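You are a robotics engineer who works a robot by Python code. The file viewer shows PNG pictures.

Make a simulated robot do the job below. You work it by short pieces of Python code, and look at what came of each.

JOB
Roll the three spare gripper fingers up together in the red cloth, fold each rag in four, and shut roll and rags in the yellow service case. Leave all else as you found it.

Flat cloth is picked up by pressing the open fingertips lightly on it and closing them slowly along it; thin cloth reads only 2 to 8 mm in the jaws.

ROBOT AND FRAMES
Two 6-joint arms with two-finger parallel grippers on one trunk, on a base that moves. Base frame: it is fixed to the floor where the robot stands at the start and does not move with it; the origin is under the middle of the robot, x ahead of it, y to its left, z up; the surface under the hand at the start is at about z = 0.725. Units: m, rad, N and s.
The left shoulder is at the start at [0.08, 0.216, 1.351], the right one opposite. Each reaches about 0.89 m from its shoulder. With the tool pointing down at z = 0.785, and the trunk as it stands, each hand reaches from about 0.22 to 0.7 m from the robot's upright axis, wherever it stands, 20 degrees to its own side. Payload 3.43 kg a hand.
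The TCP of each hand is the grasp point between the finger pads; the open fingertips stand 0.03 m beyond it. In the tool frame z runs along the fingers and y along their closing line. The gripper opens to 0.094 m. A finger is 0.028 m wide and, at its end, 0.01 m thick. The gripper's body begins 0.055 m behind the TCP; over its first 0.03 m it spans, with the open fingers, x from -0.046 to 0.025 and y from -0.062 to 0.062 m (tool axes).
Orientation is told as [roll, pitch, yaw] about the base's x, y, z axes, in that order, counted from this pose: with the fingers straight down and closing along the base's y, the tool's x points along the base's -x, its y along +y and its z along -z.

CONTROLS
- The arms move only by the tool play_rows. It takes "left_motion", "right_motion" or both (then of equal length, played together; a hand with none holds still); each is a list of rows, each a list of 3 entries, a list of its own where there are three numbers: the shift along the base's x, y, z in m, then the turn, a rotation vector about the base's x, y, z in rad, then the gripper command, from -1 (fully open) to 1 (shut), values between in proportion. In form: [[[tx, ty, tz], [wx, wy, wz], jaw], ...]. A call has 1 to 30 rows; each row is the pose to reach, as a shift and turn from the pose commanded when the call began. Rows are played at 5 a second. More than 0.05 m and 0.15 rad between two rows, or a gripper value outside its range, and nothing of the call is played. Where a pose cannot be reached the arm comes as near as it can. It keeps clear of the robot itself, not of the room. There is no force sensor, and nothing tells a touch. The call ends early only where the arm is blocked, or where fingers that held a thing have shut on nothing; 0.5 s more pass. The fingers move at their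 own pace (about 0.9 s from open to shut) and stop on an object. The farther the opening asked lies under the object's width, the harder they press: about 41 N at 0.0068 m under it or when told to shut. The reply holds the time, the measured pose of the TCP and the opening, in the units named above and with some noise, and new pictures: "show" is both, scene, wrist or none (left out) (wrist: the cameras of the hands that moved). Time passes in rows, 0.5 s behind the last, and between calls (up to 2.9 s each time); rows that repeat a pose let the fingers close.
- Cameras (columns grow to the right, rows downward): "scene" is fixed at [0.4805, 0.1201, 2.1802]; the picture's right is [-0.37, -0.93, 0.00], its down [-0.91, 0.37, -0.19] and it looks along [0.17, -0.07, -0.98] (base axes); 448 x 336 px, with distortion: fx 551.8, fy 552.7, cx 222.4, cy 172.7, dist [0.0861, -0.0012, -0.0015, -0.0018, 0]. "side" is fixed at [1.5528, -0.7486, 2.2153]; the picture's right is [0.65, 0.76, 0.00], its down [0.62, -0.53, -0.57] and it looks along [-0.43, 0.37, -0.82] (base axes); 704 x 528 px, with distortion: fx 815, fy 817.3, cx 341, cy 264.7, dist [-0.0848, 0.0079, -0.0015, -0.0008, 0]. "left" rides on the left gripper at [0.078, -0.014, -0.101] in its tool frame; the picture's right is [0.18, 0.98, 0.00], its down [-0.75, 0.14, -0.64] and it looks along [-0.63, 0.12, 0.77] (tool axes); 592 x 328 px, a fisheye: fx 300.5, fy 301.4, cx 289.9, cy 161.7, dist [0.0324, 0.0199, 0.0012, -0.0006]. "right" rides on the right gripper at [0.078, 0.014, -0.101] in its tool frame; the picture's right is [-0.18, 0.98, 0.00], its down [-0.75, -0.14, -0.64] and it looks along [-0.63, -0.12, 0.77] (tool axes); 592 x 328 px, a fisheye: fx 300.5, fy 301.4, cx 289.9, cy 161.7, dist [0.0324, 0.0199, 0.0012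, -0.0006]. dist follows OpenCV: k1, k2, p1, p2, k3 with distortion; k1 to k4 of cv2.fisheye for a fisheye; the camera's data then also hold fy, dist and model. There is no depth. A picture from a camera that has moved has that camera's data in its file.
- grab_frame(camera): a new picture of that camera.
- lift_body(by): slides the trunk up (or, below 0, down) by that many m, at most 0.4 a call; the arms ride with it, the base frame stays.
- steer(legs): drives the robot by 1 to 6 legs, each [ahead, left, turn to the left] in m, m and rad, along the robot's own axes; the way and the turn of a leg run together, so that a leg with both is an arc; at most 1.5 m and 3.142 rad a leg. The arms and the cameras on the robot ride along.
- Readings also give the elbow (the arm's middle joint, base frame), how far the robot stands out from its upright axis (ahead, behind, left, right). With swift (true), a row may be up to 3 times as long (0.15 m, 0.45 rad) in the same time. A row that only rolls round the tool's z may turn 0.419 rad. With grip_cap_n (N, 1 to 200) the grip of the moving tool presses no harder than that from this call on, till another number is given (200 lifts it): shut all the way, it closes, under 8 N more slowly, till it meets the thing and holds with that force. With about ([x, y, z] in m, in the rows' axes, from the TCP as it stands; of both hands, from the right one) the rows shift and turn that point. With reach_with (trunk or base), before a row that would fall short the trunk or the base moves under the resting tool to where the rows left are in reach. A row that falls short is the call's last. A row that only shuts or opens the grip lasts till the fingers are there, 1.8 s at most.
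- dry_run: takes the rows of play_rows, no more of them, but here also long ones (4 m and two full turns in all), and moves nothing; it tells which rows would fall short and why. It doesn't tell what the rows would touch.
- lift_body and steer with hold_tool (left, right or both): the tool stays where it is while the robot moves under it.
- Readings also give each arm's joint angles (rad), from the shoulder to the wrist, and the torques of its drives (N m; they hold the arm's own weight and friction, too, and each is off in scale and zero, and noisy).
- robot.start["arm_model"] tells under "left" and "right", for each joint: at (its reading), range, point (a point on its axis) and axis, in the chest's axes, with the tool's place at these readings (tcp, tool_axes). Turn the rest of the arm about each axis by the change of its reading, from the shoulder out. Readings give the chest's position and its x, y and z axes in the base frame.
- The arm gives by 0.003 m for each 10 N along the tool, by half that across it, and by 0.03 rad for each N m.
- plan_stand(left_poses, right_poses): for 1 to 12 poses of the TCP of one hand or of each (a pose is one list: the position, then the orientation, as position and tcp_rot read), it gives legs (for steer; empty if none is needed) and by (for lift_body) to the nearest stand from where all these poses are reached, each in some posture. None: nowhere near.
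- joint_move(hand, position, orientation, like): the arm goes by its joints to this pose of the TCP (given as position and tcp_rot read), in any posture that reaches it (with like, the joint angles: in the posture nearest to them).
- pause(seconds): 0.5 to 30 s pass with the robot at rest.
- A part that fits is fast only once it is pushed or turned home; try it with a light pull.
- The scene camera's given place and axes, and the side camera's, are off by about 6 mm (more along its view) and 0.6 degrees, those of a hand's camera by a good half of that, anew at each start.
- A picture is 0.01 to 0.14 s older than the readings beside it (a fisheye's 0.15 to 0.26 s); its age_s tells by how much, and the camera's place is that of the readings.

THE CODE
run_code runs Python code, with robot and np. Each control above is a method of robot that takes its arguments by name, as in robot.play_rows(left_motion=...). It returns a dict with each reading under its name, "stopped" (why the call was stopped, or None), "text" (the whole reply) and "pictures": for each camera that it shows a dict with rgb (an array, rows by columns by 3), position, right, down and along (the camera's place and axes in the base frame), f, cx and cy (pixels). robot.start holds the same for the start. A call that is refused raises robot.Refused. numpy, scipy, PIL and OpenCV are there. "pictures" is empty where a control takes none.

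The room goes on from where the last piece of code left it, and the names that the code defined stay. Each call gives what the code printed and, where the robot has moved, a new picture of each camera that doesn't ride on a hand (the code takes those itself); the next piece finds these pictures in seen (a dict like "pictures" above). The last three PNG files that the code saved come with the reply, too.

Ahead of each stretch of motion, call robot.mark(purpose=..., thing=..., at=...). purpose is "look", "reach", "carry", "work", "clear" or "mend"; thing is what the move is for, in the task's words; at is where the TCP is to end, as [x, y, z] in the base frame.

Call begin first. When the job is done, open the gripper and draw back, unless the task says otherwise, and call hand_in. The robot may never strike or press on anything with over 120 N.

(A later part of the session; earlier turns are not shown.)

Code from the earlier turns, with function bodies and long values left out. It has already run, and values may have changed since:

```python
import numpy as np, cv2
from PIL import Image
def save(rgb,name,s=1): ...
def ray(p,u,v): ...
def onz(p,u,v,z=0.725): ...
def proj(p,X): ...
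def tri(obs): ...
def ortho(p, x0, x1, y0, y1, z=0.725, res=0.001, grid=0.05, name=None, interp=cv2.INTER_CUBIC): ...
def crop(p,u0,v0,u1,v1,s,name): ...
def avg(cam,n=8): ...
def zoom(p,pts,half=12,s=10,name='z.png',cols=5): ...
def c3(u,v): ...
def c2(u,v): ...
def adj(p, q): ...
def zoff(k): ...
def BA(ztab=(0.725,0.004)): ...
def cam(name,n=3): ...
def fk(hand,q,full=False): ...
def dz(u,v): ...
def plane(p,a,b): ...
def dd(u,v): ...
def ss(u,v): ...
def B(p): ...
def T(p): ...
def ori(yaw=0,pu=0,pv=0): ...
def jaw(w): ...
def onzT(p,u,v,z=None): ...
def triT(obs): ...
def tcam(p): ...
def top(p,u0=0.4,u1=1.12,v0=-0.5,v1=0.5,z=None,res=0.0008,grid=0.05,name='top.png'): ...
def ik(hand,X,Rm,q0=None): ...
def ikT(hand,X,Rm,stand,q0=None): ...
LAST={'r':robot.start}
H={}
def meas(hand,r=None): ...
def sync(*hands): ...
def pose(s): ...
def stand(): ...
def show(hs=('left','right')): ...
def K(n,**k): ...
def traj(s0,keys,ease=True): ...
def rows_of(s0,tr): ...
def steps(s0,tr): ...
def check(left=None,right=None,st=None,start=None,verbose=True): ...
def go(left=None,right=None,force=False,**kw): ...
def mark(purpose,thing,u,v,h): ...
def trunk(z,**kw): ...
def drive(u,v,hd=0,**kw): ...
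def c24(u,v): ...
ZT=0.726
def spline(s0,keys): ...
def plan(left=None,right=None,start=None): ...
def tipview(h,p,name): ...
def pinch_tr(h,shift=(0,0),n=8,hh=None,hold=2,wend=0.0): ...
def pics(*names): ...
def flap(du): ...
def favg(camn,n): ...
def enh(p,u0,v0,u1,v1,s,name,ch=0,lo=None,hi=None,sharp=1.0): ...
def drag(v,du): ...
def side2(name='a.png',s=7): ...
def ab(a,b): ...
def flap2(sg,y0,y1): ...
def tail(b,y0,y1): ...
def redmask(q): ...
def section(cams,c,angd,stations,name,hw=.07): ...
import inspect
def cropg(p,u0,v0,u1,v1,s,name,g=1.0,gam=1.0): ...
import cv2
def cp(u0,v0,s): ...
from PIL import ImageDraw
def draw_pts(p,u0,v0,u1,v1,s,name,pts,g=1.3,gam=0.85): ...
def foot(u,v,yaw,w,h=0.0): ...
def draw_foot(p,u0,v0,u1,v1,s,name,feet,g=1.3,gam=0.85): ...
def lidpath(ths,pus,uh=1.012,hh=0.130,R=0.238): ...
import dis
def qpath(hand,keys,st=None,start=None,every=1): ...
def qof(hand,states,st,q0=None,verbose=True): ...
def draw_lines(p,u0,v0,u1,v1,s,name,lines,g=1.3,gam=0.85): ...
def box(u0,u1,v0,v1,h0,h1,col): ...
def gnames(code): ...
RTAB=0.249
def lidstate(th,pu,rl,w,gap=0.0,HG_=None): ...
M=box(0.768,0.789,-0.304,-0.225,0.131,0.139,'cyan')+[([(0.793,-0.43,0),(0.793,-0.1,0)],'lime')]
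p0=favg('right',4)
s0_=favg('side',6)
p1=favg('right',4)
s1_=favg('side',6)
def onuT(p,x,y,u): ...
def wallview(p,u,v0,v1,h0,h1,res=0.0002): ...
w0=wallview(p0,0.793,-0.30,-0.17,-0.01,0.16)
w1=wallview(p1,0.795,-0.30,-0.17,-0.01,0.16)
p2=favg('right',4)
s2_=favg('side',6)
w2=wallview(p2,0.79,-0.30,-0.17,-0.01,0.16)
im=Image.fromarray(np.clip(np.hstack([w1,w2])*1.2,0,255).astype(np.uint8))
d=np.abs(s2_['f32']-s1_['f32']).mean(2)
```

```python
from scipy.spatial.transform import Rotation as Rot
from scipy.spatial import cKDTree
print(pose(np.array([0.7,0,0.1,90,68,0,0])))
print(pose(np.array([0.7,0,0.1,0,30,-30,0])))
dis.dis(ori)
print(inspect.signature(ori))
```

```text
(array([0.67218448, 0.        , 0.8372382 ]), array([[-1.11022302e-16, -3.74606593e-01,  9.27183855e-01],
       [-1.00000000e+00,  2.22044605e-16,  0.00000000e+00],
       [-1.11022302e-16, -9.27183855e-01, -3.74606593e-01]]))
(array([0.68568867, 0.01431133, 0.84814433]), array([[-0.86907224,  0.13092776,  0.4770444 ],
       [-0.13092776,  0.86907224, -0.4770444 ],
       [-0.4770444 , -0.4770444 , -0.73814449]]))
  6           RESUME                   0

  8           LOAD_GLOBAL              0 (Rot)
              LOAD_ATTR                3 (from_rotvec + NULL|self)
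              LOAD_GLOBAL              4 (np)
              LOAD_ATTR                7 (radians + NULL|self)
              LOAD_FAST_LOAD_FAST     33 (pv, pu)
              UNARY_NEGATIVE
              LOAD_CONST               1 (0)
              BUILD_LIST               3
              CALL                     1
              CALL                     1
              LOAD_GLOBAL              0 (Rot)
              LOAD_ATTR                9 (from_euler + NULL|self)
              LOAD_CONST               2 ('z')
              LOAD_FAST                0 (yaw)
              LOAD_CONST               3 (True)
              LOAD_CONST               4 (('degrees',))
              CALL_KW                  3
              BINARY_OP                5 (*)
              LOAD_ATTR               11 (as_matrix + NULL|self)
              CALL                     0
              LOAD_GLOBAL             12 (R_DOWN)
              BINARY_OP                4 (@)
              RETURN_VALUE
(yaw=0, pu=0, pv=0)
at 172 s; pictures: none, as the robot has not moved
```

```python
def gbox(x0,x1,y0,y1,z0,z1,r=0.007):
    g=np.stack(np.meshgrid(*[np.linspace(a,b,max(2,int(np.ceil((b-a)/r))+1)) for a,b in((x0,x1),(y0,y1),(z0,z1))],indexing='ij'),-1)
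    m=np.ones(g.shape[:3],bool);m[1:-1,1:-1,1:-1]=False
    return g[m]
def gmodel(hand,w):
    F=[]
    for z0,z1,t in((-0.02,0,0.01),(-0.05,-0.02,0.017),(-0.085,-0.05,0.022)):
        F+= [gbox(-.014,.014,w/2,w/2+t,z0,z1),gbox(-.014,.014,-w/2-t,-w/2,z0,z1)]
    yy=max(0.054,w/2+0.015)
    Bd=[gbox(-.025,.025,-yy,yy,-.115,-.085),gbox(-.046,-.025,-.02,.02,-.135,-.085),gbox(-.028,.028,-.052,.052,-.14,-.115)]
    a=np.linspace(0,2*np.pi,24,endpoint=False)
    for z in np.arange(-0.235,-0.139,0.012): Bd.append(np.c_[0.04*np.cos(a),0.04*np.sin(a),np.full(24,z)])
    sp=np.random.RandomState(0).randn(300,3);sp/=np.linalg.norm(sp,axis=1)[:,None];Bd.append(sp*0.048+[0,0,-0.235])
    cy=-0.014 if hand=='left' else 0.014
    Bd+=[gbox(0.062,0.10,cy-0.018,cy+0.018,-0.152,-0.12),gbox(0.035,0.09,cy-0.01,cy+0.01,-0.17,-0.145)]
    return np.vstack(F),np.vstack(Bd)
def gcloud(hand,s):
    Rm=ori(s[3],s[4],s[5]);F,Bd=gmodel(hand,s[6]);o=np.array(s[:3])
    return F@Rm.T+o,Bd@Rm.T+o
def dbox(P,lo,hi):
    d=np.maximum(np.maximum(np.array(lo)-P,P-np.array(hi)),0);ins=np.min(np.minimum(P-np.array(lo),np.array(hi)-P),1)
    return np.where(ins>0,-ins,np.linalg.norm(d,axis=1))
def s_from(tip,beta,gam,roll,w):
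    b,g=np.radians([beta,gam]);d=np.array([np.cos(g)*np.cos(b),-np.cos(g)*np.sin(b),-np.sin(g)])
    tilt=np.degrees(np.arccos(-d[2]));dh=d[:2]/np.linalg.norm(d[:2])
    return np.array([tip[0],tip[1],tip[2],roll,tilt*dh[0],tilt*dh[1],w])
Rs=H['right'].copy();Rs[6]=0.014
RF,RB=gcloud('right',Rs);kd=cKDTree(np.vstack([RF,RB]))
UW=0.784
res=[]
for vt in(-0.235,-0.22,-0.205):
  for ht in(0.03,0.05):
    for beta in(25,35,45,55):
      for gam in(10,20,30,40):
        for roll in range(-180,180,30):
            s=s_from((UW,vt,ht),beta,gam,roll,0.0)
            F,Bd=gcloud('left',s);du=UW-F[:,0].max();s[0]+=du;F[:,0]+=du;Bd[:,0]+=du
            vc=F[np.argmax(F[:,0])]
            c1=kd.query(np.vstack([F,Bd]))[0].min();c2=dbox(Bd,(UW,-0.433,0),(1.01,-0.096,0.15)).min();c3=min(Bd[:,2].min(),F[:,2].min()+0.01)-0.012
            res.append((min(c1-0.01,c2,c3),c1,c2,c3,vt,ht,beta,gam,roll,vc[1],vc[2],s))
for vt in(-0.235,-0.22,-0.205):
    for r in sorted([r for r in res if r[4]==vt],key=lambda r:-r[0])[:8]:
        q,e,el,wr=ikT('left',*pose(r[-1]),stand(),np.array(LAST['r']['left_joint angles']))
        print(np.round(r[:-1],3).tolist(),'q',np.round(q[[0,1,3,4,5,6]],2),'e %.3f'%e)
```

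```text
[0.014, 0.025, 0.018, 0.014, -0.235, 0.05, 55.0, 20.0, 30.0, -0.231, 0.061] q [-0.73  0.22  0.9   1.95 -0.23 -0.55] e 0.000
[0.012, 0.023, 0.013, 0.012, -0.235, 0.03, 55.0, 30.0, 30.0, -0.232, 0.04] q [-0.75  0.25  0.93  0.92 -0.23  0.47] e 0.000
[0.011, 0.021, 0.018, 0.012, -0.235, 0.05, 55.0, 20.0, 0.0, -0.225, 0.05] q [-0.74  0.22  0.91  1.95 -0.23 -1.07] e 0.000
[0.011, 0.032, 0.016, 0.011, -0.235, 0.05, 55.0, 20.0, -120.0, -0.226, 0.053] q [-0.74  0.21  0.94  1.78 -0.22 -3.  ] e 0.004
[0.011, 0.025, 0.011, 0.02, -0.235, 0.05, 55.0, 20.0, 150.0, -0.229, 0.058] q [-0.74  0.22  0.91  1.95 -0.23  1.55] e 0.000
[0.01, 0.022, 0.013, 0.01, -0.235, 0.03, 55.0, 30.0, 0.0, -0.225, 0.03] q [-0.75  0.25  0.93  0.92 -0.23 -0.05] e 0.000
[0.009, 0.03, 0.009, 0.009, -0.235, 0.03, 55.0, 30.0, -120.0, -0.227, 0.033] q [-0.75  0.24  0.94  0.91 -0.23 -2.14] e 0.000
[0.008, 0.018, 0.031, 0.012, -0.235, 0.05, 45.0, 20.0, -120.0, -0.225, 0.056] q [-0.83  0.21  0.92  0.48  0.1  -1.77] e 0.000
[0.014, 0.034, 0.015, 0.014, -0.22, 0.05, 55.0, 20.0, -150.0, -0.216, 0.061] q [-0.7   0.19  0.95 -1.3   0.25 -0.46] e 0.000
[0.014, 0.034, 0.018, 0.014, -0.22, 0.05, 55.0, 20.0, 30.0, -0.216, 0.061] q [-0.71  0.19  0.95  1.84 -0.25 -0.46] e 0.000
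[0.014, 0.024, 0.018, 0.015, -0.22, 0.05, 45.0, 20.0, -180.0, -0.209, 0.053] q [-0.82  0.17  1.01  0.94  0.05  3.  ] e 0.005
[0.013, 0.023, 0.022, 0.03, -0.22, 0.05, 45.0, 30.0, -120.0, -0.211, 0.055] q [-0.81  0.17  1.11 -0.08 -0.23 -1.22] e 0.000
[0.013, 0.023, 0.013, 0.03, -0.22, 0.05, 55.0, 30.0, 0.0, -0.21, 0.05] q [-0.72  0.18  1.1   0.72 -0.32  0.14] e 0.000
[0.012, 0.025, 0.026, 0.012, -0.22, 0.03, 45.0, 30.0, 0.0, -0.209, 0.032] q [-0.81  0.2   1.   -0.12 -0.15  0.91] e 0.000
[0.012, 0.032, 0.018, 0.012, -0.22, 0.05, 55.0, 20.0, 0.0, -0.21, 0.05] q [-0.71  0.19  0.96  1.84 -0.25 -0.98] e 0.000
[0.012, 0.033, 0.013, 0.012, -0.22, 0.03, 55.0, 30.0, 30.0, -0.217, 0.04] q [-0.72  0.21  0.98  0.92 -0.26  0.46] e 0.000
[0.021, 0.031, 0.022, 0.03, -0.205, 0.05, 45.0, 30.0, -120.0, -0.196, 0.055] q [-0.78  0.13  1.16  0.02 -0.24 -1.33] e 0.000
[0.02, 0.032, 0.025, 0.02, -0.205, 0.05, 45.0, 20.0, 150.0, -0.198, 0.06] q [-0.77  0.14  1.02  2.86 -0.06  0.54] e 0.001
[0.018, 0.028, 0.023, 0.02, -0.205, 0.05, 45.0, 20.0, 120.0, -0.205, 0.065] q [-0.77  0.15  1.01 -0.13  0.07  3.  ] e 0.001
[0.017, 0.033, 0.017, 0.032, -0.205, 0.05, 55.0, 30.0, -150.0, -0.202, 0.06] q [-0.69  0.15  1.14  0.75 -0.35 -2.52] e 0.000
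[0.016, 0.033, 0.016, 0.017, -0.205, 0.05, 45.0, 30.0, -90.0, -0.192, 0.048] q [-0.77  0.14  1.15  0.04 -0.24 -0.83] e 0.000
[0.015, 0.025, 0.039, 0.019, -0.205, 0.05, 35.0, 20.0, -180.0, -0.193, 0.055] q [-0.88  0.16  0.99  1.36  0.26  2.5 ] e 0.000
[0.015, 0.035, 0.024, 0.015, -0.205, 0.05, 45.0, 20.0, -180.0, -0.194, 0.053] q [-0.77  0.14  1.03  2.86 -0.06  1.06] e 0.001
[0.014, 0.043, 0.027, 0.014, -0.205, 0.05, 55.0, 20.0, -150.0, -0.201, 0.061] q [-0.67  0.16  1.   -1.38  0.27 -0.39] e 0.000
at 172 s; pictures: none, as the robot has not moved
```

```python
res=[]
for vt in(-0.22,-0.21):
  for ht in(0.05,0.06):
    for beta in(42,48,54):
      for gam in(22,28,34):
        for roll in range(-15,61,15):
            s=s_from((UW,vt,ht),beta,gam,roll,0.0)
            F,Bd=gcloud('left',s);du=UW-F[:,0].max();s[0]+=du;F[:,0]+=du;Bd[:,0]+=du
            vc=F[np.argmax(F[:,0])]
            c1=kd.query(np.vstack([F,Bd]))[0].min();c2=dbox(Bd,(UW,-0.433,0),(1.01,-0.096,0.15)).min();c3=min(Bd[:,2].min(),F[:,2].min()+0.01)-0.016
            res.append((min(c1-0.01,c2,c3),c1,c2,c3,vt,ht,beta,gam,roll,vc[1],vc[2],s))
for vt in(-0.22,-0.21):
  for ht in(0.05,0.06):
    for r in sorted([r for r in res if r[4]==vt and r[5]==ht],key=lambda r:-r[0])[:5]:
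        q,e,el,wr=ikT('left',*pose(r[-1]),stand(),np.array(LAST['r']['left_joint angles']))
        print(np.round(r[:-1],3).tolist(),'q',np.round(q[[0,1,3,4,5,6]],2),'e %.3f'%e,np.round(r[-1],3))
```

```text
[0.014, 0.024, 0.016, 0.019, -0.22, 0.05, 54.0, 28.0, -15.0, -0.212, 0.054] q [-0.73  0.17  1.08  0.82 -0.26 -0.22] e 0.000 [ 7.6900e-01 -2.2000e-01  5.0000e-02 -1.5000e+01  3.6443e+01 -5.0159e+01
  0.0000e+00]
[0.014, 0.03, 0.018, 0.014, -0.22, 0.05, 54.0, 22.0, 30.0, -0.216, 0.061] q [-0.72  0.18  0.99  1.59 -0.21 -0.21] e 0.000 [ 7.7100e-01 -2.2000e-01  5.0000e-02  3.0000e+01  3.9969e+01 -5.5013e+01
  0.0000e+00]
[0.013, 0.024, 0.027, 0.013, -0.22, 0.05, 48.0, 22.0, 0.0, -0.209, 0.052] q [-0.78  0.17  1.01  1.72 -0.06 -0.9 ] e 0.000 [ 7.7100e-01 -2.2000e-01  5.0000e-02  0.0000e+00  4.5501e+01 -5.0534e+01
  0.0000e+00]
[0.013, 0.023, 0.015, 0.022, -0.22, 0.05, 54.0, 28.0, 0.0, -0.21, 0.05] q [-0.72  0.17  1.08  0.82 -0.26  0.04] e 0.000 [ 7.7000e-01 -2.2000e-01  5.0000e-02  0.0000e+00  3.6443e+01 -5.0159e+01
  0.0000e+00]
[0.012, 0.022, 0.016, 0.024, -0.22, 0.05, 54.0, 28.0, 30.0, -0.217, 0.06] q [-0.72  0.17  1.08  0.82 -0.26  0.56] e 0.000 [ 7.7000e-01 -2.2000e-01  5.0000e-02  3.0000e+01  3.6443e+01 -5.0159e+01
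  0.0000e+00]
[0.015, 0.025, 0.018, 0.022, -0.22, 0.06, 54.0, 22.0, 0.0, -0.21, 0.06] q [-0.72  0.16  1.06  1.39 -0.21 -0.53] e 0.000 [  0.77   -0.22    0.06    0.     39.969 -55.013   0.   ]
[0.015, 0.025, 0.017, 0.015, -0.22, 0.06, 54.0, 22.0, -15.0, -0.212, 0.064] q [-0.72  0.16  1.06  1.39 -0.21 -0.79] e 0.000 [  0.77   -0.22    0.06  -15.     39.969 -55.013   0.   ]
[0.014, 0.024, 0.018, 0.024, -0.22, 0.06, 54.0, 22.0, 30.0, -0.216, 0.071] q [-0.72  0.16  1.05  1.39 -0.21 -0.01] e 0.000 [  0.771  -0.22    0.06   30.     39.969 -55.013   0.   ]
[0.014, 0.024, 0.019, 0.021, -0.22, 0.06, 54.0, 22.0, 15.0, -0.209, 0.056] q [-0.72  0.16  1.05  1.4  -0.21 -0.27] e 0.000 [  0.771  -0.22    0.06   15.     39.969 -55.013   0.   ]
[0.01, 0.02, 0.027, 0.021, -0.22, 0.06, 48.0, 22.0, 15.0, -0.208, 0.058] q [-0.77  0.15  1.06  1.07 -0.07  0.01] e 0.000 [  0.772  -0.22    0.06   15.     45.501 -50.534   0.   ]
[0.016, 0.028, 0.016, 0.021, -0.21, 0.05, 54.0, 28.0, 15.0, -0.199, 0.046] q [-0.7   0.16  1.1   0.85 -0.28  0.26] e 0.000 [ 7.7200e-01 -2.1000e-01  5.0000e-02  1.5000e+01  3.6443e+01 -5.0159e+01
  0.0000e+00]
[0.016, 0.031, 0.016, 0.019, -0.21, 0.05, 54.0, 28.0, -15.0, -0.202, 0.054] q [-0.71  0.15  1.11  0.84 -0.28 -0.25] e 0.000 [ 7.6900e-01 -2.1000e-01  5.0000e-02 -1.5000e+01  3.6443e+01 -5.0159e+01
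  0.0000e+00]
[0.016, 0.029, 0.016, 0.024, -0.21, 0.05, 54.0, 28.0, 30.0, -0.207, 0.06] q [-0.7   0.15  1.11  0.84 -0.28  0.53] e 0.000 [ 7.7000e-01 -2.1000e-01  5.0000e-02  3.0000e+01  3.6443e+01 -5.0159e+01
  0.0000e+00]
[0.015, 0.031, 0.015, 0.022, -0.21, 0.05, 54.0, 28.0, 0.0, -0.2, 0.05] q [-0.71  0.15  1.11  0.84 -0.28  0.01] e 0.000 [ 7.7000e-01 -2.1000e-01  5.0000e-02  0.0000e+00  3.6443e+01 -5.0159e+01
  0.0000e+00]
[0.015, 0.025, 0.024, 0.021, -0.21, 0.05, 48.0, 28.0, 15.0, -0.198, 0.048] q [-0.76  0.15  1.12  0.37 -0.2   0.7 ] e 0.000 [  0.772  -0.21    0.05   15.     41.486 -46.075   0.   ]
[0.019, 0.029, 0.019, 0.021, -0.21, 0.06, 54.0, 22.0, 15.0, -0.199, 0.056] q [-0.7   0.14  1.08  1.38 -0.23 -0.26] e 0.000 [  0.771  -0.21    0.06   15.     39.969 -55.013   0.   ]
[0.018, 0.031, 0.018, 0.024, -0.21, 0.06, 54.0, 22.0, 30.0, -0.206, 0.071] q [-0.7   0.14  1.08  1.37 -0.23  0.  ] e 0.000 [  0.771  -0.21    0.06   30.     39.969 -55.013   0.   ]
[0.018, 0.033, 0.018, 0.022, -0.21, 0.06, 54.0, 22.0, 0.0, -0.2, 0.06] q [-0.7   0.14  1.08  1.37 -0.23 -0.52] e 0.000 [  0.77   -0.21    0.06    0.     39.969 -55.013   0.   ]
[0.017, 0.027, 0.027, 0.021, -0.21, 0.06, 48.0, 22.0, 15.0, -0.198, 0.058] q [-0.76  0.13  1.09  1.09 -0.09 -0.02] e 0.000 [  0.772  -0.21    0.06   15.     45.501 -50.534   0.   ]
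[0.016, 0.026, 0.018, 0.023, -0.21, 0.06, 54.0, 22.0, 45.0, -0.203, 0.067] q [-0.7   0.14  1.08  1.37 -0.23  0.27] e 0.000 [  0.77   -0.21    0.06   45.     39.969 -55.013   0.   ]
at 172 s; pictures: none, as the robot has not moved
```

```python
sB=s_from((0.770,-0.223,0.048),54,26,30,0.0);print(sB)
Lk=[K(6,u=0.675,v=0.09,h=0.10,yaw=25,pu=14,pv=-22,w=0.0),K(5,u=0.735,v=-0.09,h=0.085,yaw=29,pu=30,pv=-43),K(3,u=0.75,v=-0.18,h=0.06,yaw=30,pu=sB[4],pv=sB[5]),K(3,u=0.76,v=-0.223,h=0.048)]
print(check(Lk,None))
tr,_=plan(Lk,None)
for s in tr['left']:
    F,Bd=gcloud('left',s);P=np.vstack([F,Bd])
    print(np.round(s[:6],3).tolist(),'right %.3f case %.3f roll %.3f table %.3f'%(kd.query(P)[0].min(),dbox(P,(UW-0.004,-0.433,0),(1.01,-0.096,0.15)).min(),dbox(P,(0.54,-0.105,0),(0.665,0.14,0.035)).min(),P[:,2].min()))
_=qof('left',tr['left'],stand())
print(robot.dry_run(left_motion=rows_of(H['left'],tr['left']))['text'])
```

```text
[ 7.70000000e-01 -2.23000000e-01  4.80000000e-02  3.00000000e+01
  3.76182561e+01 -5.17770876e+01  0.00000000e+00]
left rows 17 step 0.038 0.099 unreach [] 0.0 elbowq 1.07..2.06 wristq -1.71 roll 0.15..0.73 elbow zmin 1.01 vmax 0.22
True
[0.608, 0.249, 0.066, 20.5, 1.573, -2.74] right 0.389 case 0.334 roll 0.089 table 0.065
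[0.62, 0.222, 0.074, 21.295, 3.621, -6.017] right 0.368 case 0.311 roll 0.072 table 0.072
[0.634, 0.191, 0.083, 22.205, 5.981, -9.78] right 0.342 case 0.286 roll 0.060 table 0.080
[0.648, 0.158, 0.092, 23.167, 8.561, -13.83] right 0.315 case 0.260 roll 0.057 table 0.087
[0.662, 0.124, 0.098, 24.119, 11.265, -17.97] right 0.288 case 0.234 roll 0.058 table 0.093
[0.675, 0.09, 0.1, 25.0, 14.0, -22.0] right 0.261 case 0.204 roll 0.060 table 0.095
[0.688, 0.055, 0.099, 25.871, 16.955, -26.142] right 0.235 case 0.168 roll 0.059 table 0.093
[0.702, 0.019, 0.097, 26.784, 20.243, -30.576] right 0.207 case 0.130 roll 0.059 table 0.090
[0.715, -0.019, 0.094, 27.66, 23.654, -35.038] right 0.174 case 0.092 roll 0.061 table 0.086
[0.726, -0.056, 0.089, 28.425, 26.976, -39.267] right 0.143 case 0.057 roll 0.065 table 0.081
[0.735, -0.09, 0.085, 29.0, 30.0, -43.0] right 0.116 case 0.031 roll 0.057 table 0.076
[0.741, -0.123, 0.078, 29.461, 33.222, -46.786] right 0.092 case 0.025 roll 0.041 table 0.068
[0.746, -0.155, 0.068, 29.842, 36.266, -50.257] right 0.066 case 0.021 roll 0.024 table 0.058
[0.75, -0.18, 0.06, 30.0, 37.618, -51.777] right 0.045 case 0.017 roll 0.016 table 0.047
[0.754, -0.198, 0.055, 30.0, 37.618, -51.777] right 0.030 case 0.013 roll 0.018 table 0.041
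[0.758, -0.214, 0.051, 30.0, 37.618, -51.777] right 0.024 case 0.009 roll 0.022 table 0.037
[0.76, -0.223, 0.048, 30.0, 37.618, -51.777] right 0.021 case 0.007 roll 0.025 table 0.035
[ 0.608  0.249  0.066 20.5    1.573 -2.74 ] q [ 0.22 -0.29  2.02  0.05 -1.71  0.15] e0.000 el [0.29 0.19 1.01] wr [0.6  0.26 1.03]
[ 0.62   0.222  0.074 21.295  3.621 -6.017] q [ 0.16 -0.29  2.04  0.11 -1.71  0.23] e0.000 el [0.29 0.2  1.01] wr [0.61 0.25 1.03]
[ 0.634  0.191  0.083 22.205  5.981 -9.78 ] q [ 0.1  -0.28  2.05  0.18 -1.68  0.32] e0.000 el [0.29 0.2  1.01] wr [0.61 0.23 1.04]
[  0.648   0.158   0.092  23.167   8.561 -13.83 ] q [ 0.03 -0.27  2.06  0.25 -1.64  0.41] e0.000 el [0.3  0.2  1.01] wr [0.61 0.21 1.04]
[  0.662   0.124   0.098  24.119  11.265 -17.97 ] q [-0.04 -0.26  2.05  0.3  -1.57  0.49] e0.000 el [0.3  0.21 1.01] wr [0.62 0.2  1.04]
[  0.675   0.09    0.1    25.     14.    -22.   ] q [-0.11 -0.25  2.02  0.35 -1.48  0.56] e0.000 el [0.3  0.21 1.01] wr [0.62 0.18 1.04]
[  0.688   0.055   0.099  25.871  16.955 -26.142] q [-0.18 -0.24  1.98  0.39 -1.36  0.62] e0.000 el [0.31 0.21 1.01] wr [0.62 0.16 1.03]
[ 7.0200e-01  1.9000e-02  9.7000e-02  2.6784e+01  2.0243e+01 -3.0576e+01] q [-0.26 -0.22  1.91  0.44 -1.22  0.67] e0.000 el [0.32 0.22 1.01] wr [0.62 0.14 1.01]
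[ 7.1500e-01 -1.9000e-02  9.4000e-02  2.7660e+01  2.3654e+01 -3.5038e+01] q [-0.33 -0.19  1.84  0.48 -1.06  0.71] e0.000 el [0.32 0.22 1.01] wr [0.63 0.11 0.99]
[  0.726  -0.056   0.089  28.425  26.976 -39.267] q [-0.41 -0.16  1.74  0.52 -0.9   0.73] e0.000 el [0.34 0.21 1.01] wr [0.63 0.09 0.97]
[  0.735  -0.09    0.085  29.     30.    -43.   ] q [-0.48 -0.12  1.65  0.56 -0.75  0.73] e0.000 el [0.35 0.21 1.01] wr [0.63 0.06 0.95]
[  0.741  -0.123   0.078  29.461  33.222 -46.786] q [-0.56 -0.08  1.53  0.64 -0.58  0.69] e0.000 el [0.36 0.2  1.01] wr [0.63 0.04 0.93]
[  0.746  -0.155   0.068  29.842  36.266 -50.257] q [-0.62 -0.03  1.38  0.78 -0.41  0.58] e0.000 el [0.38 0.19 1.01] wr [0.62 0.01 0.9 ]
[  0.75   -0.18    0.06   30.     37.618 -51.777] q [-0.67  0.03  1.27  0.9  -0.31  0.47] e0.000 el [0.39 0.18 1.01] wr [ 0.63 -0.01  0.89]
[  0.754  -0.198   0.055  30.     37.618 -51.777] q [-0.71  0.08  1.19  0.91 -0.27  0.47] e0.000 el [0.41 0.16 1.01] wr [ 0.63 -0.03  0.88]
[ 7.5800e-01 -2.1400e-01  5.1000e-02  3.0000e+01  3.7618e+01 -5.1777e+01] q [-0.73  0.13  1.12  0.95 -0.23  0.44] e0.000 el [0.42 0.15 1.02] wr [ 0.63 -0.04  0.88]
[ 7.6000e-01 -2.2300e-01  4.8000e-02  3.0000e+01  3.7618e+01 -5.1777e+01] q [-0.75  0.16  1.07  0.99 -0.21  0.4 ] e0.000 el [0.43 0.14 1.02] wr [ 0.64 -0.05  0.88]
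every row is in reach
at 172 s; pictures: scene, side
```

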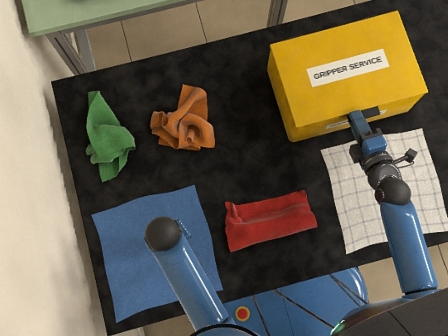

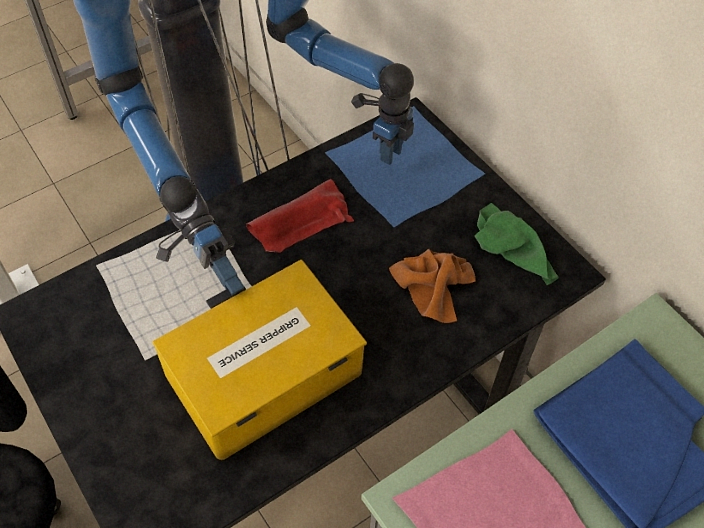

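```python
Lk=[K(5,u=0.675,v=0.09,h=0.10,yaw=25,pu=14,pv=-22,w=0.004),K(4,u=0.735,v=-0.09,h=0.087,yaw=29,pu=30,pv=-43),K(3,u=0.749,v=-0.18,h=0.063,yaw=30,pu=sB[4],pv=sB[5]),K(3,u=0.758,v=-0.221,h=0.052,w=0.0)]
print(check(Lk,None))
mark('reach','yellow service case',0.758,-0.221,0.052)
go(Lk,None)
show()
pL=favg('left',3);pR=favg('right',3);s2_=favg('side',6)
cropg(pL,0,0,592,328,2.4,'a.png',1.3,0.8);cropg(pR,0,0,592,328,2.4,'b.png',1.1,0.8)
cropg(s2_,130,150,390,350,5,'c.png',1.2,0.85)
```

```text
left rows 15 step 0.049 0.127 unreach [] 0.0 elbowq 1.10..2.06 wristq -1.71 roll 0.16..0.73 elbow zmin 1.01 vmax 0.22
True
left meas [0.758, -0.2211, 0.0514, 30.0, 37.8, -51.5, 0.0] err mm [-0.  -0.1 -0.6] tq [0.22, 11.41, 0.08, 7.54, 0.12, 0.55, 0.06]
t 175.8 stand [ 0.276 -0.009 -0.027  1.371] stopped None
left meas [0.758, -0.2211, 0.0514, 30.0, 37.8, -51.5, 0.0] err mm [-0.  -0.1 -0.6] tq [0.22, 11.41, 0.08, 7.54, 0.12, 0.55, 0.06]
right meas [0.7794, -0.2423, 0.1406, 90.1, 68.7, 0.1, 0.0132] err mm [ 1.4  0.7 -0.9] tq [0.11, 2.38, 0.76, 9.08, 0.0, 1.3, -0.22]
t 175.8 stand [ 0.276 -0.009 -0.027  1.371] stopped None
at 176 s; pictures: scene, side, a.png, b.png, c.png
```

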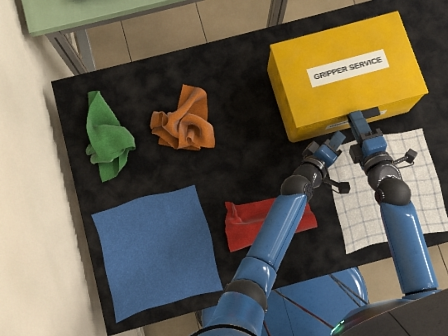

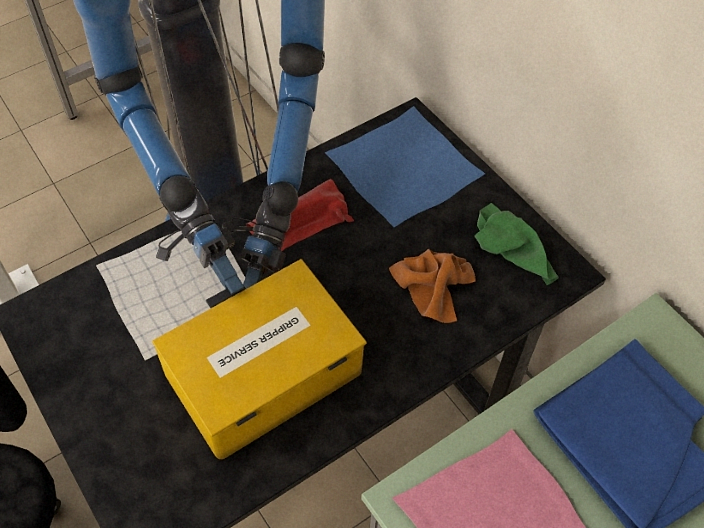

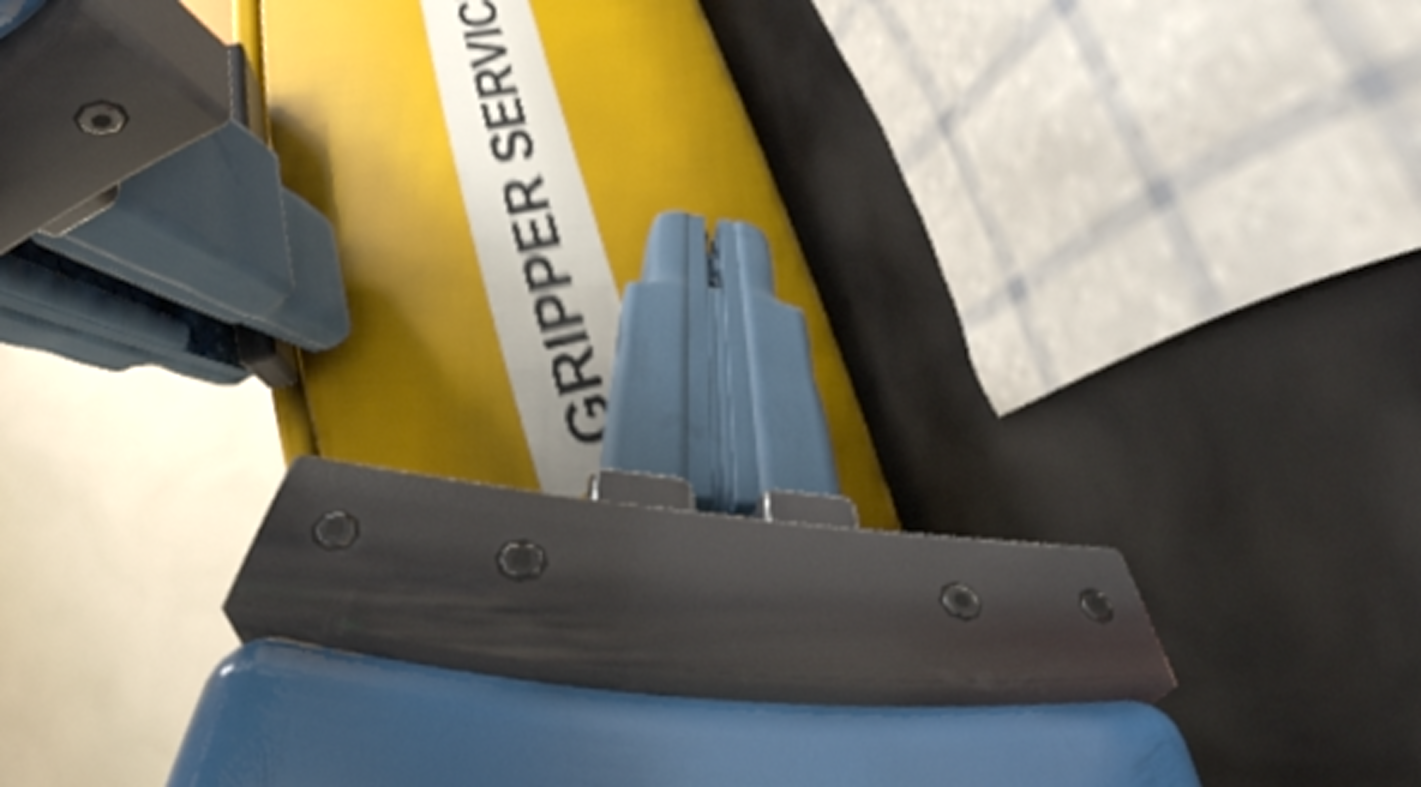

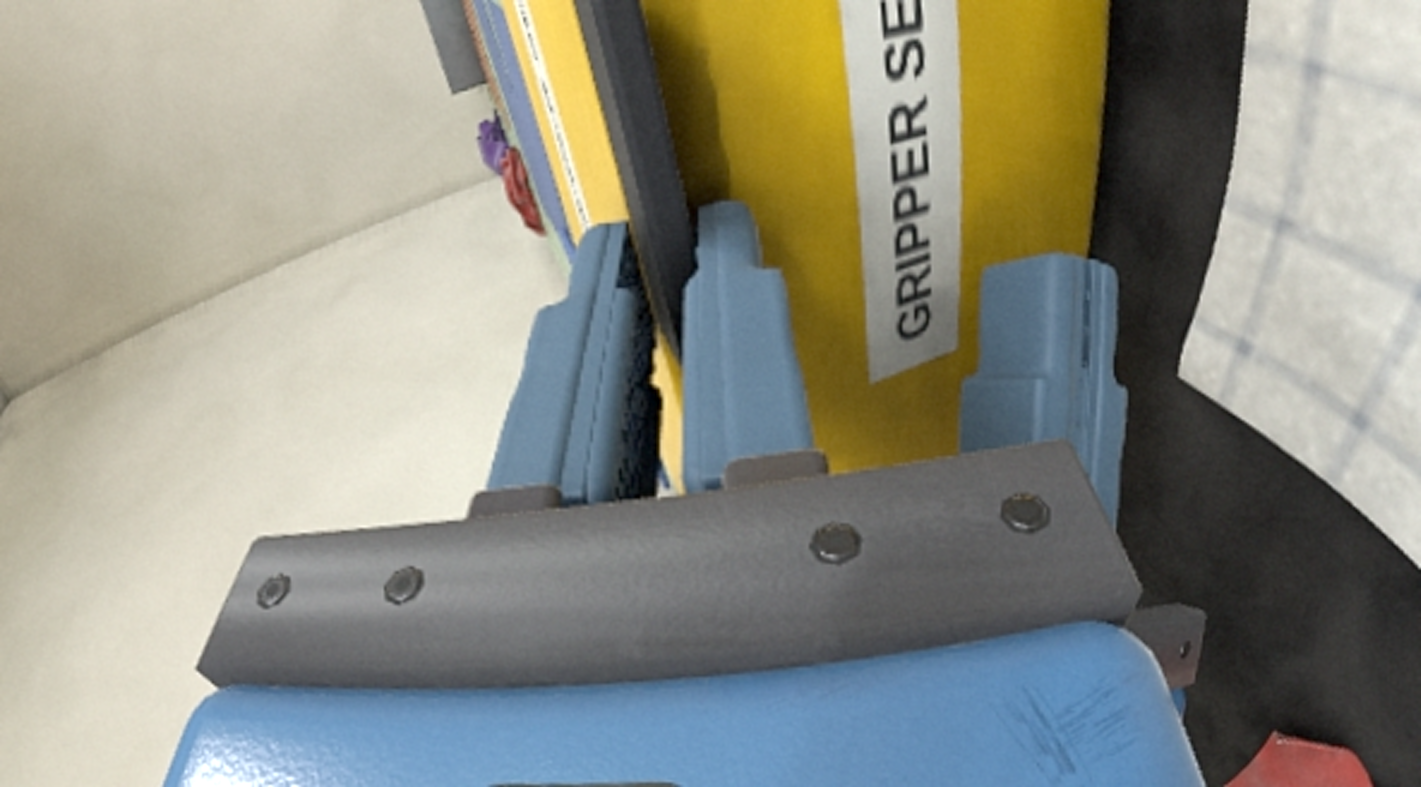

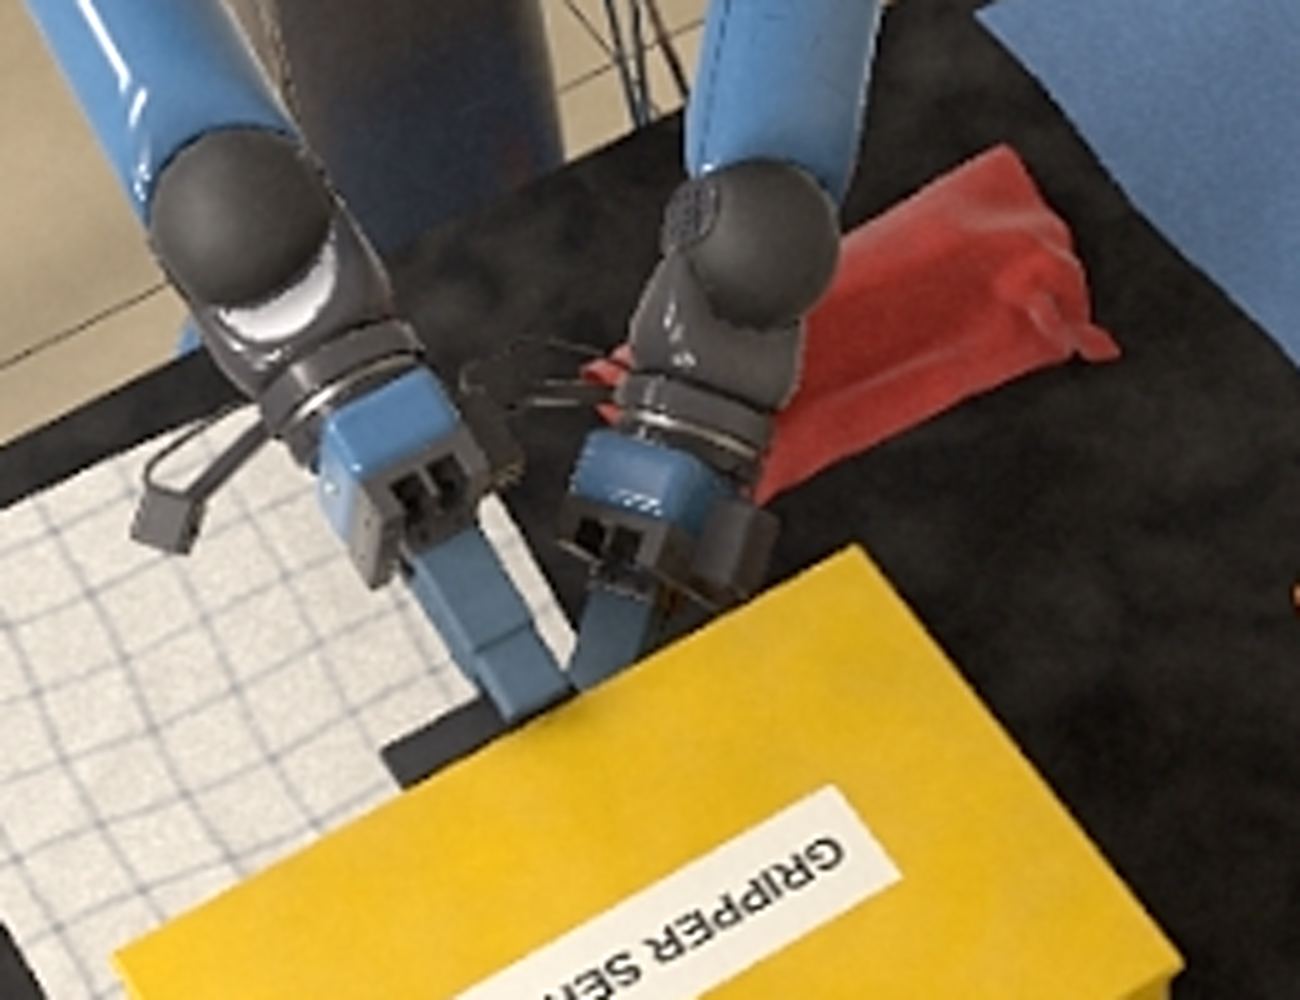

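```python
c2=cp(0,0,2.4)
for a,b in[((903,42),(511,143)),((913,325),(587,424))]:
    print(triT([(pR,*c2(*a)),(pL,*c2(*b))]))
F,Bd=gcloud('left',H['left']);print(F[np.argmax(F[:,0])], Bd[np.argmax(Bd[:,0])])
wl=wallview(pL,0.783,-0.33,-0.17,-0.01,0.16,0.00025);wr_=wallview(pR,0.783,-0.33,-0.17,-0.01,0.16,0.00025)
im=Image.fromarray(np.clip(np.hstack([wl*1.3,wr_*1.2]),0,255).astype(np.uint8));d=ImageDraw.Draw(im)
for h_ in np.arange(0,0.16,0.02): y_=(0.16-h_)/0.00025;d.line((0,y_,im.width,y_),fill='cyan');d.text((2,y_+1),'%.2f'%h_,fill='cyan')
im.save('a.png')
```

```text
(array([ 0.78466014, -0.27467399,  0.80286006]), [0.0015, 0.0015])
(array([ 0.78122403, -0.19719035,  0.80494247]), [0.0011, 0.0011])
[ 0.77135818 -0.21747655  0.062254  ] [ 0.75477837 -0.14229133  0.11146063]
at 176 s; pictures: a.png
```

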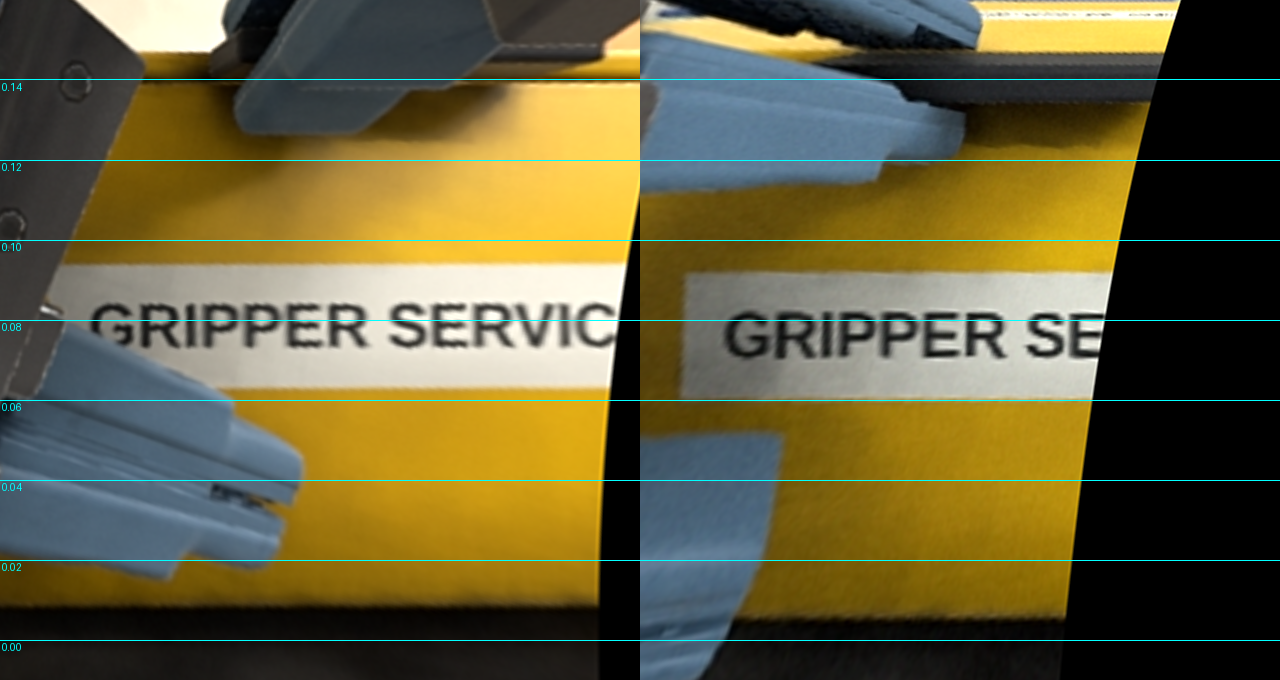

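```python
mark('work','yellow service case',0.782,-0.221,0.041)
go([K(2,u=0.769),K(3,u=0.781,h=0.050),K(4,u=0.783,h=0.040)],None)
show()
pL=favg('left',3);pR=favg('right',3);s3_=favg('side',6)
cropg(pL,0,0,592,328,2.4,'a.png',1.3,0.8)
d=np.abs(s3_['f32']-s2_['f32']).mean(2)
cv2.imwrite('b.png',cv2.resize(np.clip(d[240:480,130:390]*4,0,255).astype(np.uint8),None,fx=4,fy=4,interpolation=cv2.INTER_CUBIC))
```

```text
left meas [0.7767, -0.2211, 0.0455, 29.2, 37.7, -52.5, 0.0] err mm [-6.3 -0.1  5.5] tq [5.08, 12.63, 0.09, 3.63, -0.07, 2.28, 0.27]
t 177.9 stand [ 0.273 -0.008 -0.027  1.371] stopped None
left meas [0.7767, -0.2211, 0.0455, 29.2, 37.7, -52.5, 0.0] err mm [-6.3 -0.1  5.5] tq [5.08, 12.63, 0.09, 3.63, -0.07, 2.28, 0.27]
right meas [0.7818, -0.2423, 0.1447, 89.8, 69.1, 0.1, 0.012] err mm [3.8 0.7 3.2] tq [-0.35, -3.47, 0.74, 5.69, -0.37, -0.25, -0.39]
t 177.9 stand [ 0.273 -0.008 -0.027  1.371] stopped None
at 178 s; pictures: scene, side, a.png, b.png
```

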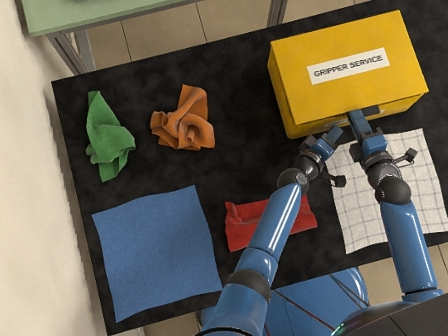

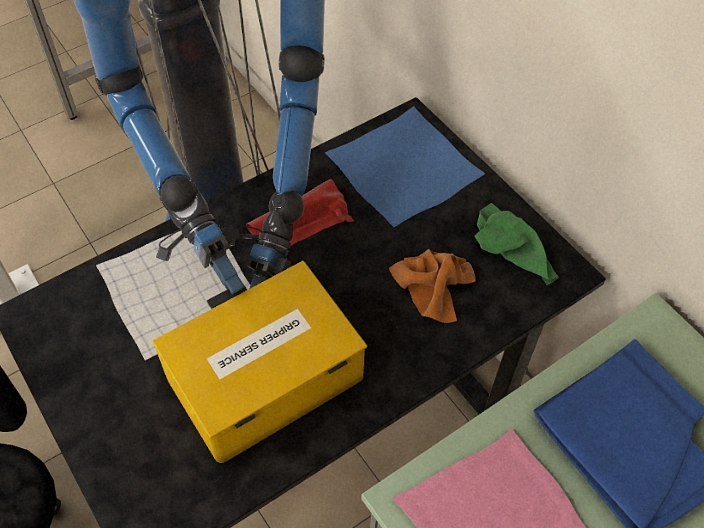

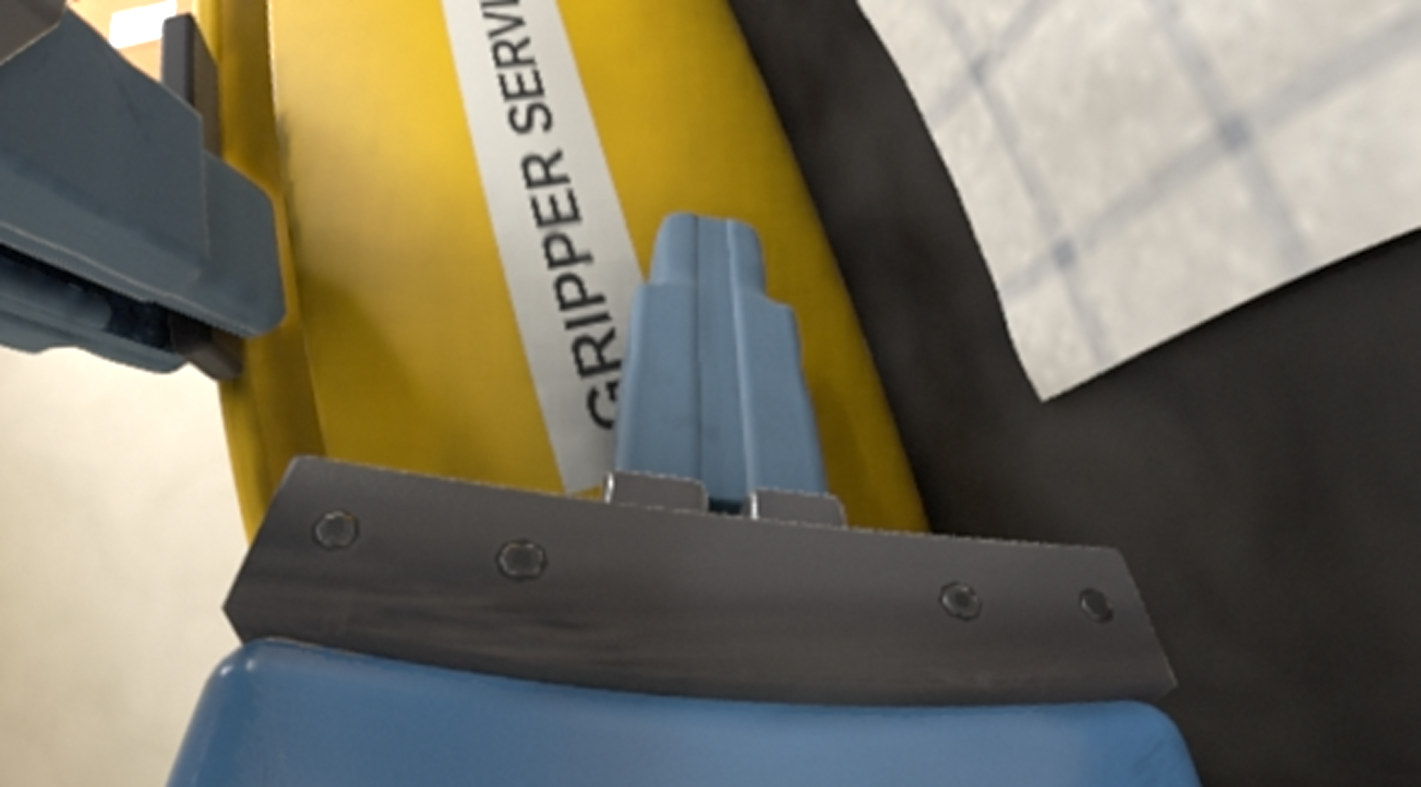

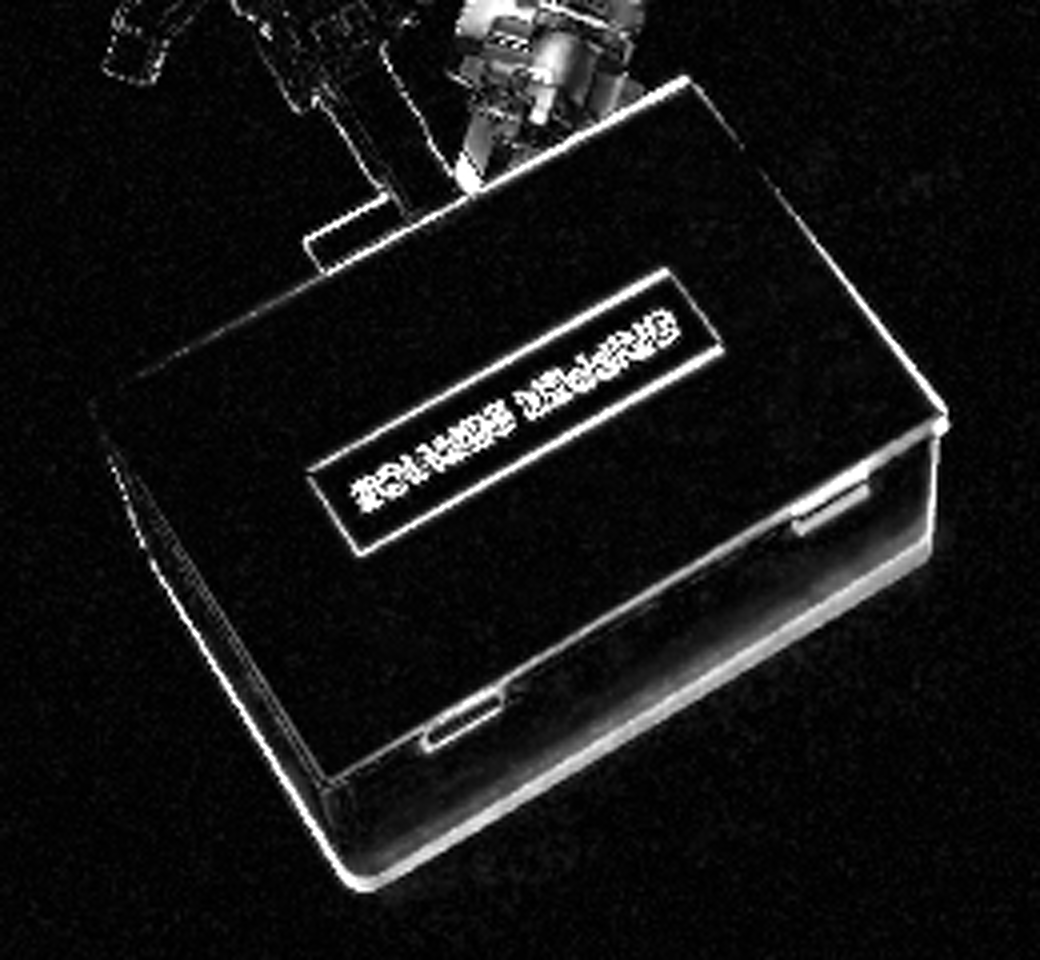

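```python
HG=np.array([1.011,0.133])
def lids(th,pu,rl,w,gap=0.0):
    d=lidstate(th,pu,rl,w,gap);d['v']=-0.243;return d
mark('work','lid of the yellow service case',0.85,-0.243,0.31)
go([K(2,u=0.764,h=0.047),K(1,u=0.755,v=-0.205,h=0.053)],[K(2,h=0.144,u=0.781),K(1,**lids(5,68,0.233,0.02))])
Lk=[K(2,u=0.746,v=-0.16,h=0.068),K(3,u=0.725,v=-0.05,h=0.095,yaw=28,pu=26,pv=-38),K(4,u=0.675,v=0.11,h=0.10,yaw=25,pu=12,pv=-18,w=0.02),K(4,u=0.62,v=0.26,h=0.075,yaw=20,pu=0,pv=0,w=0.03)]
Rk=[K(2,**lids(9,66,0.233,0.028)),K(3,**lids(18,62,0.233,0.03)),K(4,**lids(32,54,0.233,0.03)),K(4,**lids(46,46,0.232,0.03))]
print(check(Lk,Rk))
go(Lk,Rk)
pS=favg('side',6);pC=favg('scene',6);pR=favg('right',3)
def lidmodel(th,hg,v0=-0.433,v1=-0.096,rl=0.228,dv=0):
    t=np.radians(th);er=np.array([-np.cos(t),np.sin(t)]);en=np.array([np.sin(t),np.cos(t)])
    P=lambda r,n,v:(hg[0]+er[0]*r+en[0]*n,v,hg[1]+er[1]*r+en[1]*n)
    return [([P(0,.006,v0),P(rl,.006,v0),P(rl,.006,v1),P(0,.006,v1),P(0,.006,v0)],'red'),([P(rl,.006,-.304),P(RTAB,.006,-.304),P(RTAB,.006,-.225),P(rl,.006,-.225)],'cyan'),([P(RTAB,-.002,-.304),P(RTAB,-.002,-.225)],'cyan')]
M=lidmodel(46,HG)+[(b,'lime') for b,_ in box(0.787,1.007,-0.429,-0.10,0,0.131,'lime')[:2]]
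draw_lines(pS,130,230,390,480,5,'a.png',M,1.2,0.85)
draw_lines(pC,255,0,448,150,7,'b.png',M,1.2,0.85)
draw_lines(pR,100,0,500,260,3.4,'c.png',M,1.1,0.7)
```

```text
left meas [0.7547, -0.2053, 0.053, 30.0, 37.8, -51.5, 0.0] err mm [-0.3 -0.3 -0. ] tq [-0.05, 10.8, -0.05, 7.0, 0.3, 0.7, -0.03]
right meas [0.7814, -0.2437, 0.1545, 89.9, 67.7, 0.1, 0.0203] err mm [-0.7 -0.7 -1.2] tq [0.53, 2.77, 0.77, 8.71, -0.23, 1.34, -0.09]
t 179.0 stand [ 0.276 -0.01  -0.033  1.371] stopped None
left rows 13 step 0.045 0.129 unreach [] 0.0 elbowq 1.25..2.04 wristq -1.77 roll 0.15..0.74 elbow zmin 1.01 vmax 0.22
right rows 13 step 0.018 0.041 unreach [] 0.0 elbowq 1.96..2.24 wristq -1.50 roll -1.80..-1.61 elbow zmin 1.01 vmax -0.22
True
left meas [0.6193, 0.2602, 0.0747, 19.8, -0.1, 0.1, 0.03] err mm [-0.7  0.2 -0.3] tq [-0.25, 4.17, 0.09, 6.63, -0.11, 0.01, 0.06]
right meas [0.859, -0.2424, 0.309, 90.1, 45.9, 0.1, 0.0295] err mm [ 0.2  0.6 -0.3] tq [0.37, 9.06, 0.71, 6.53, -0.14, 1.15, -0.13]
t 182.0 stand [ 0.276 -0.009 -0.027  1.371] stopped None
at 182 s; pictures: scene, side, a.png, b.png, c.png
```

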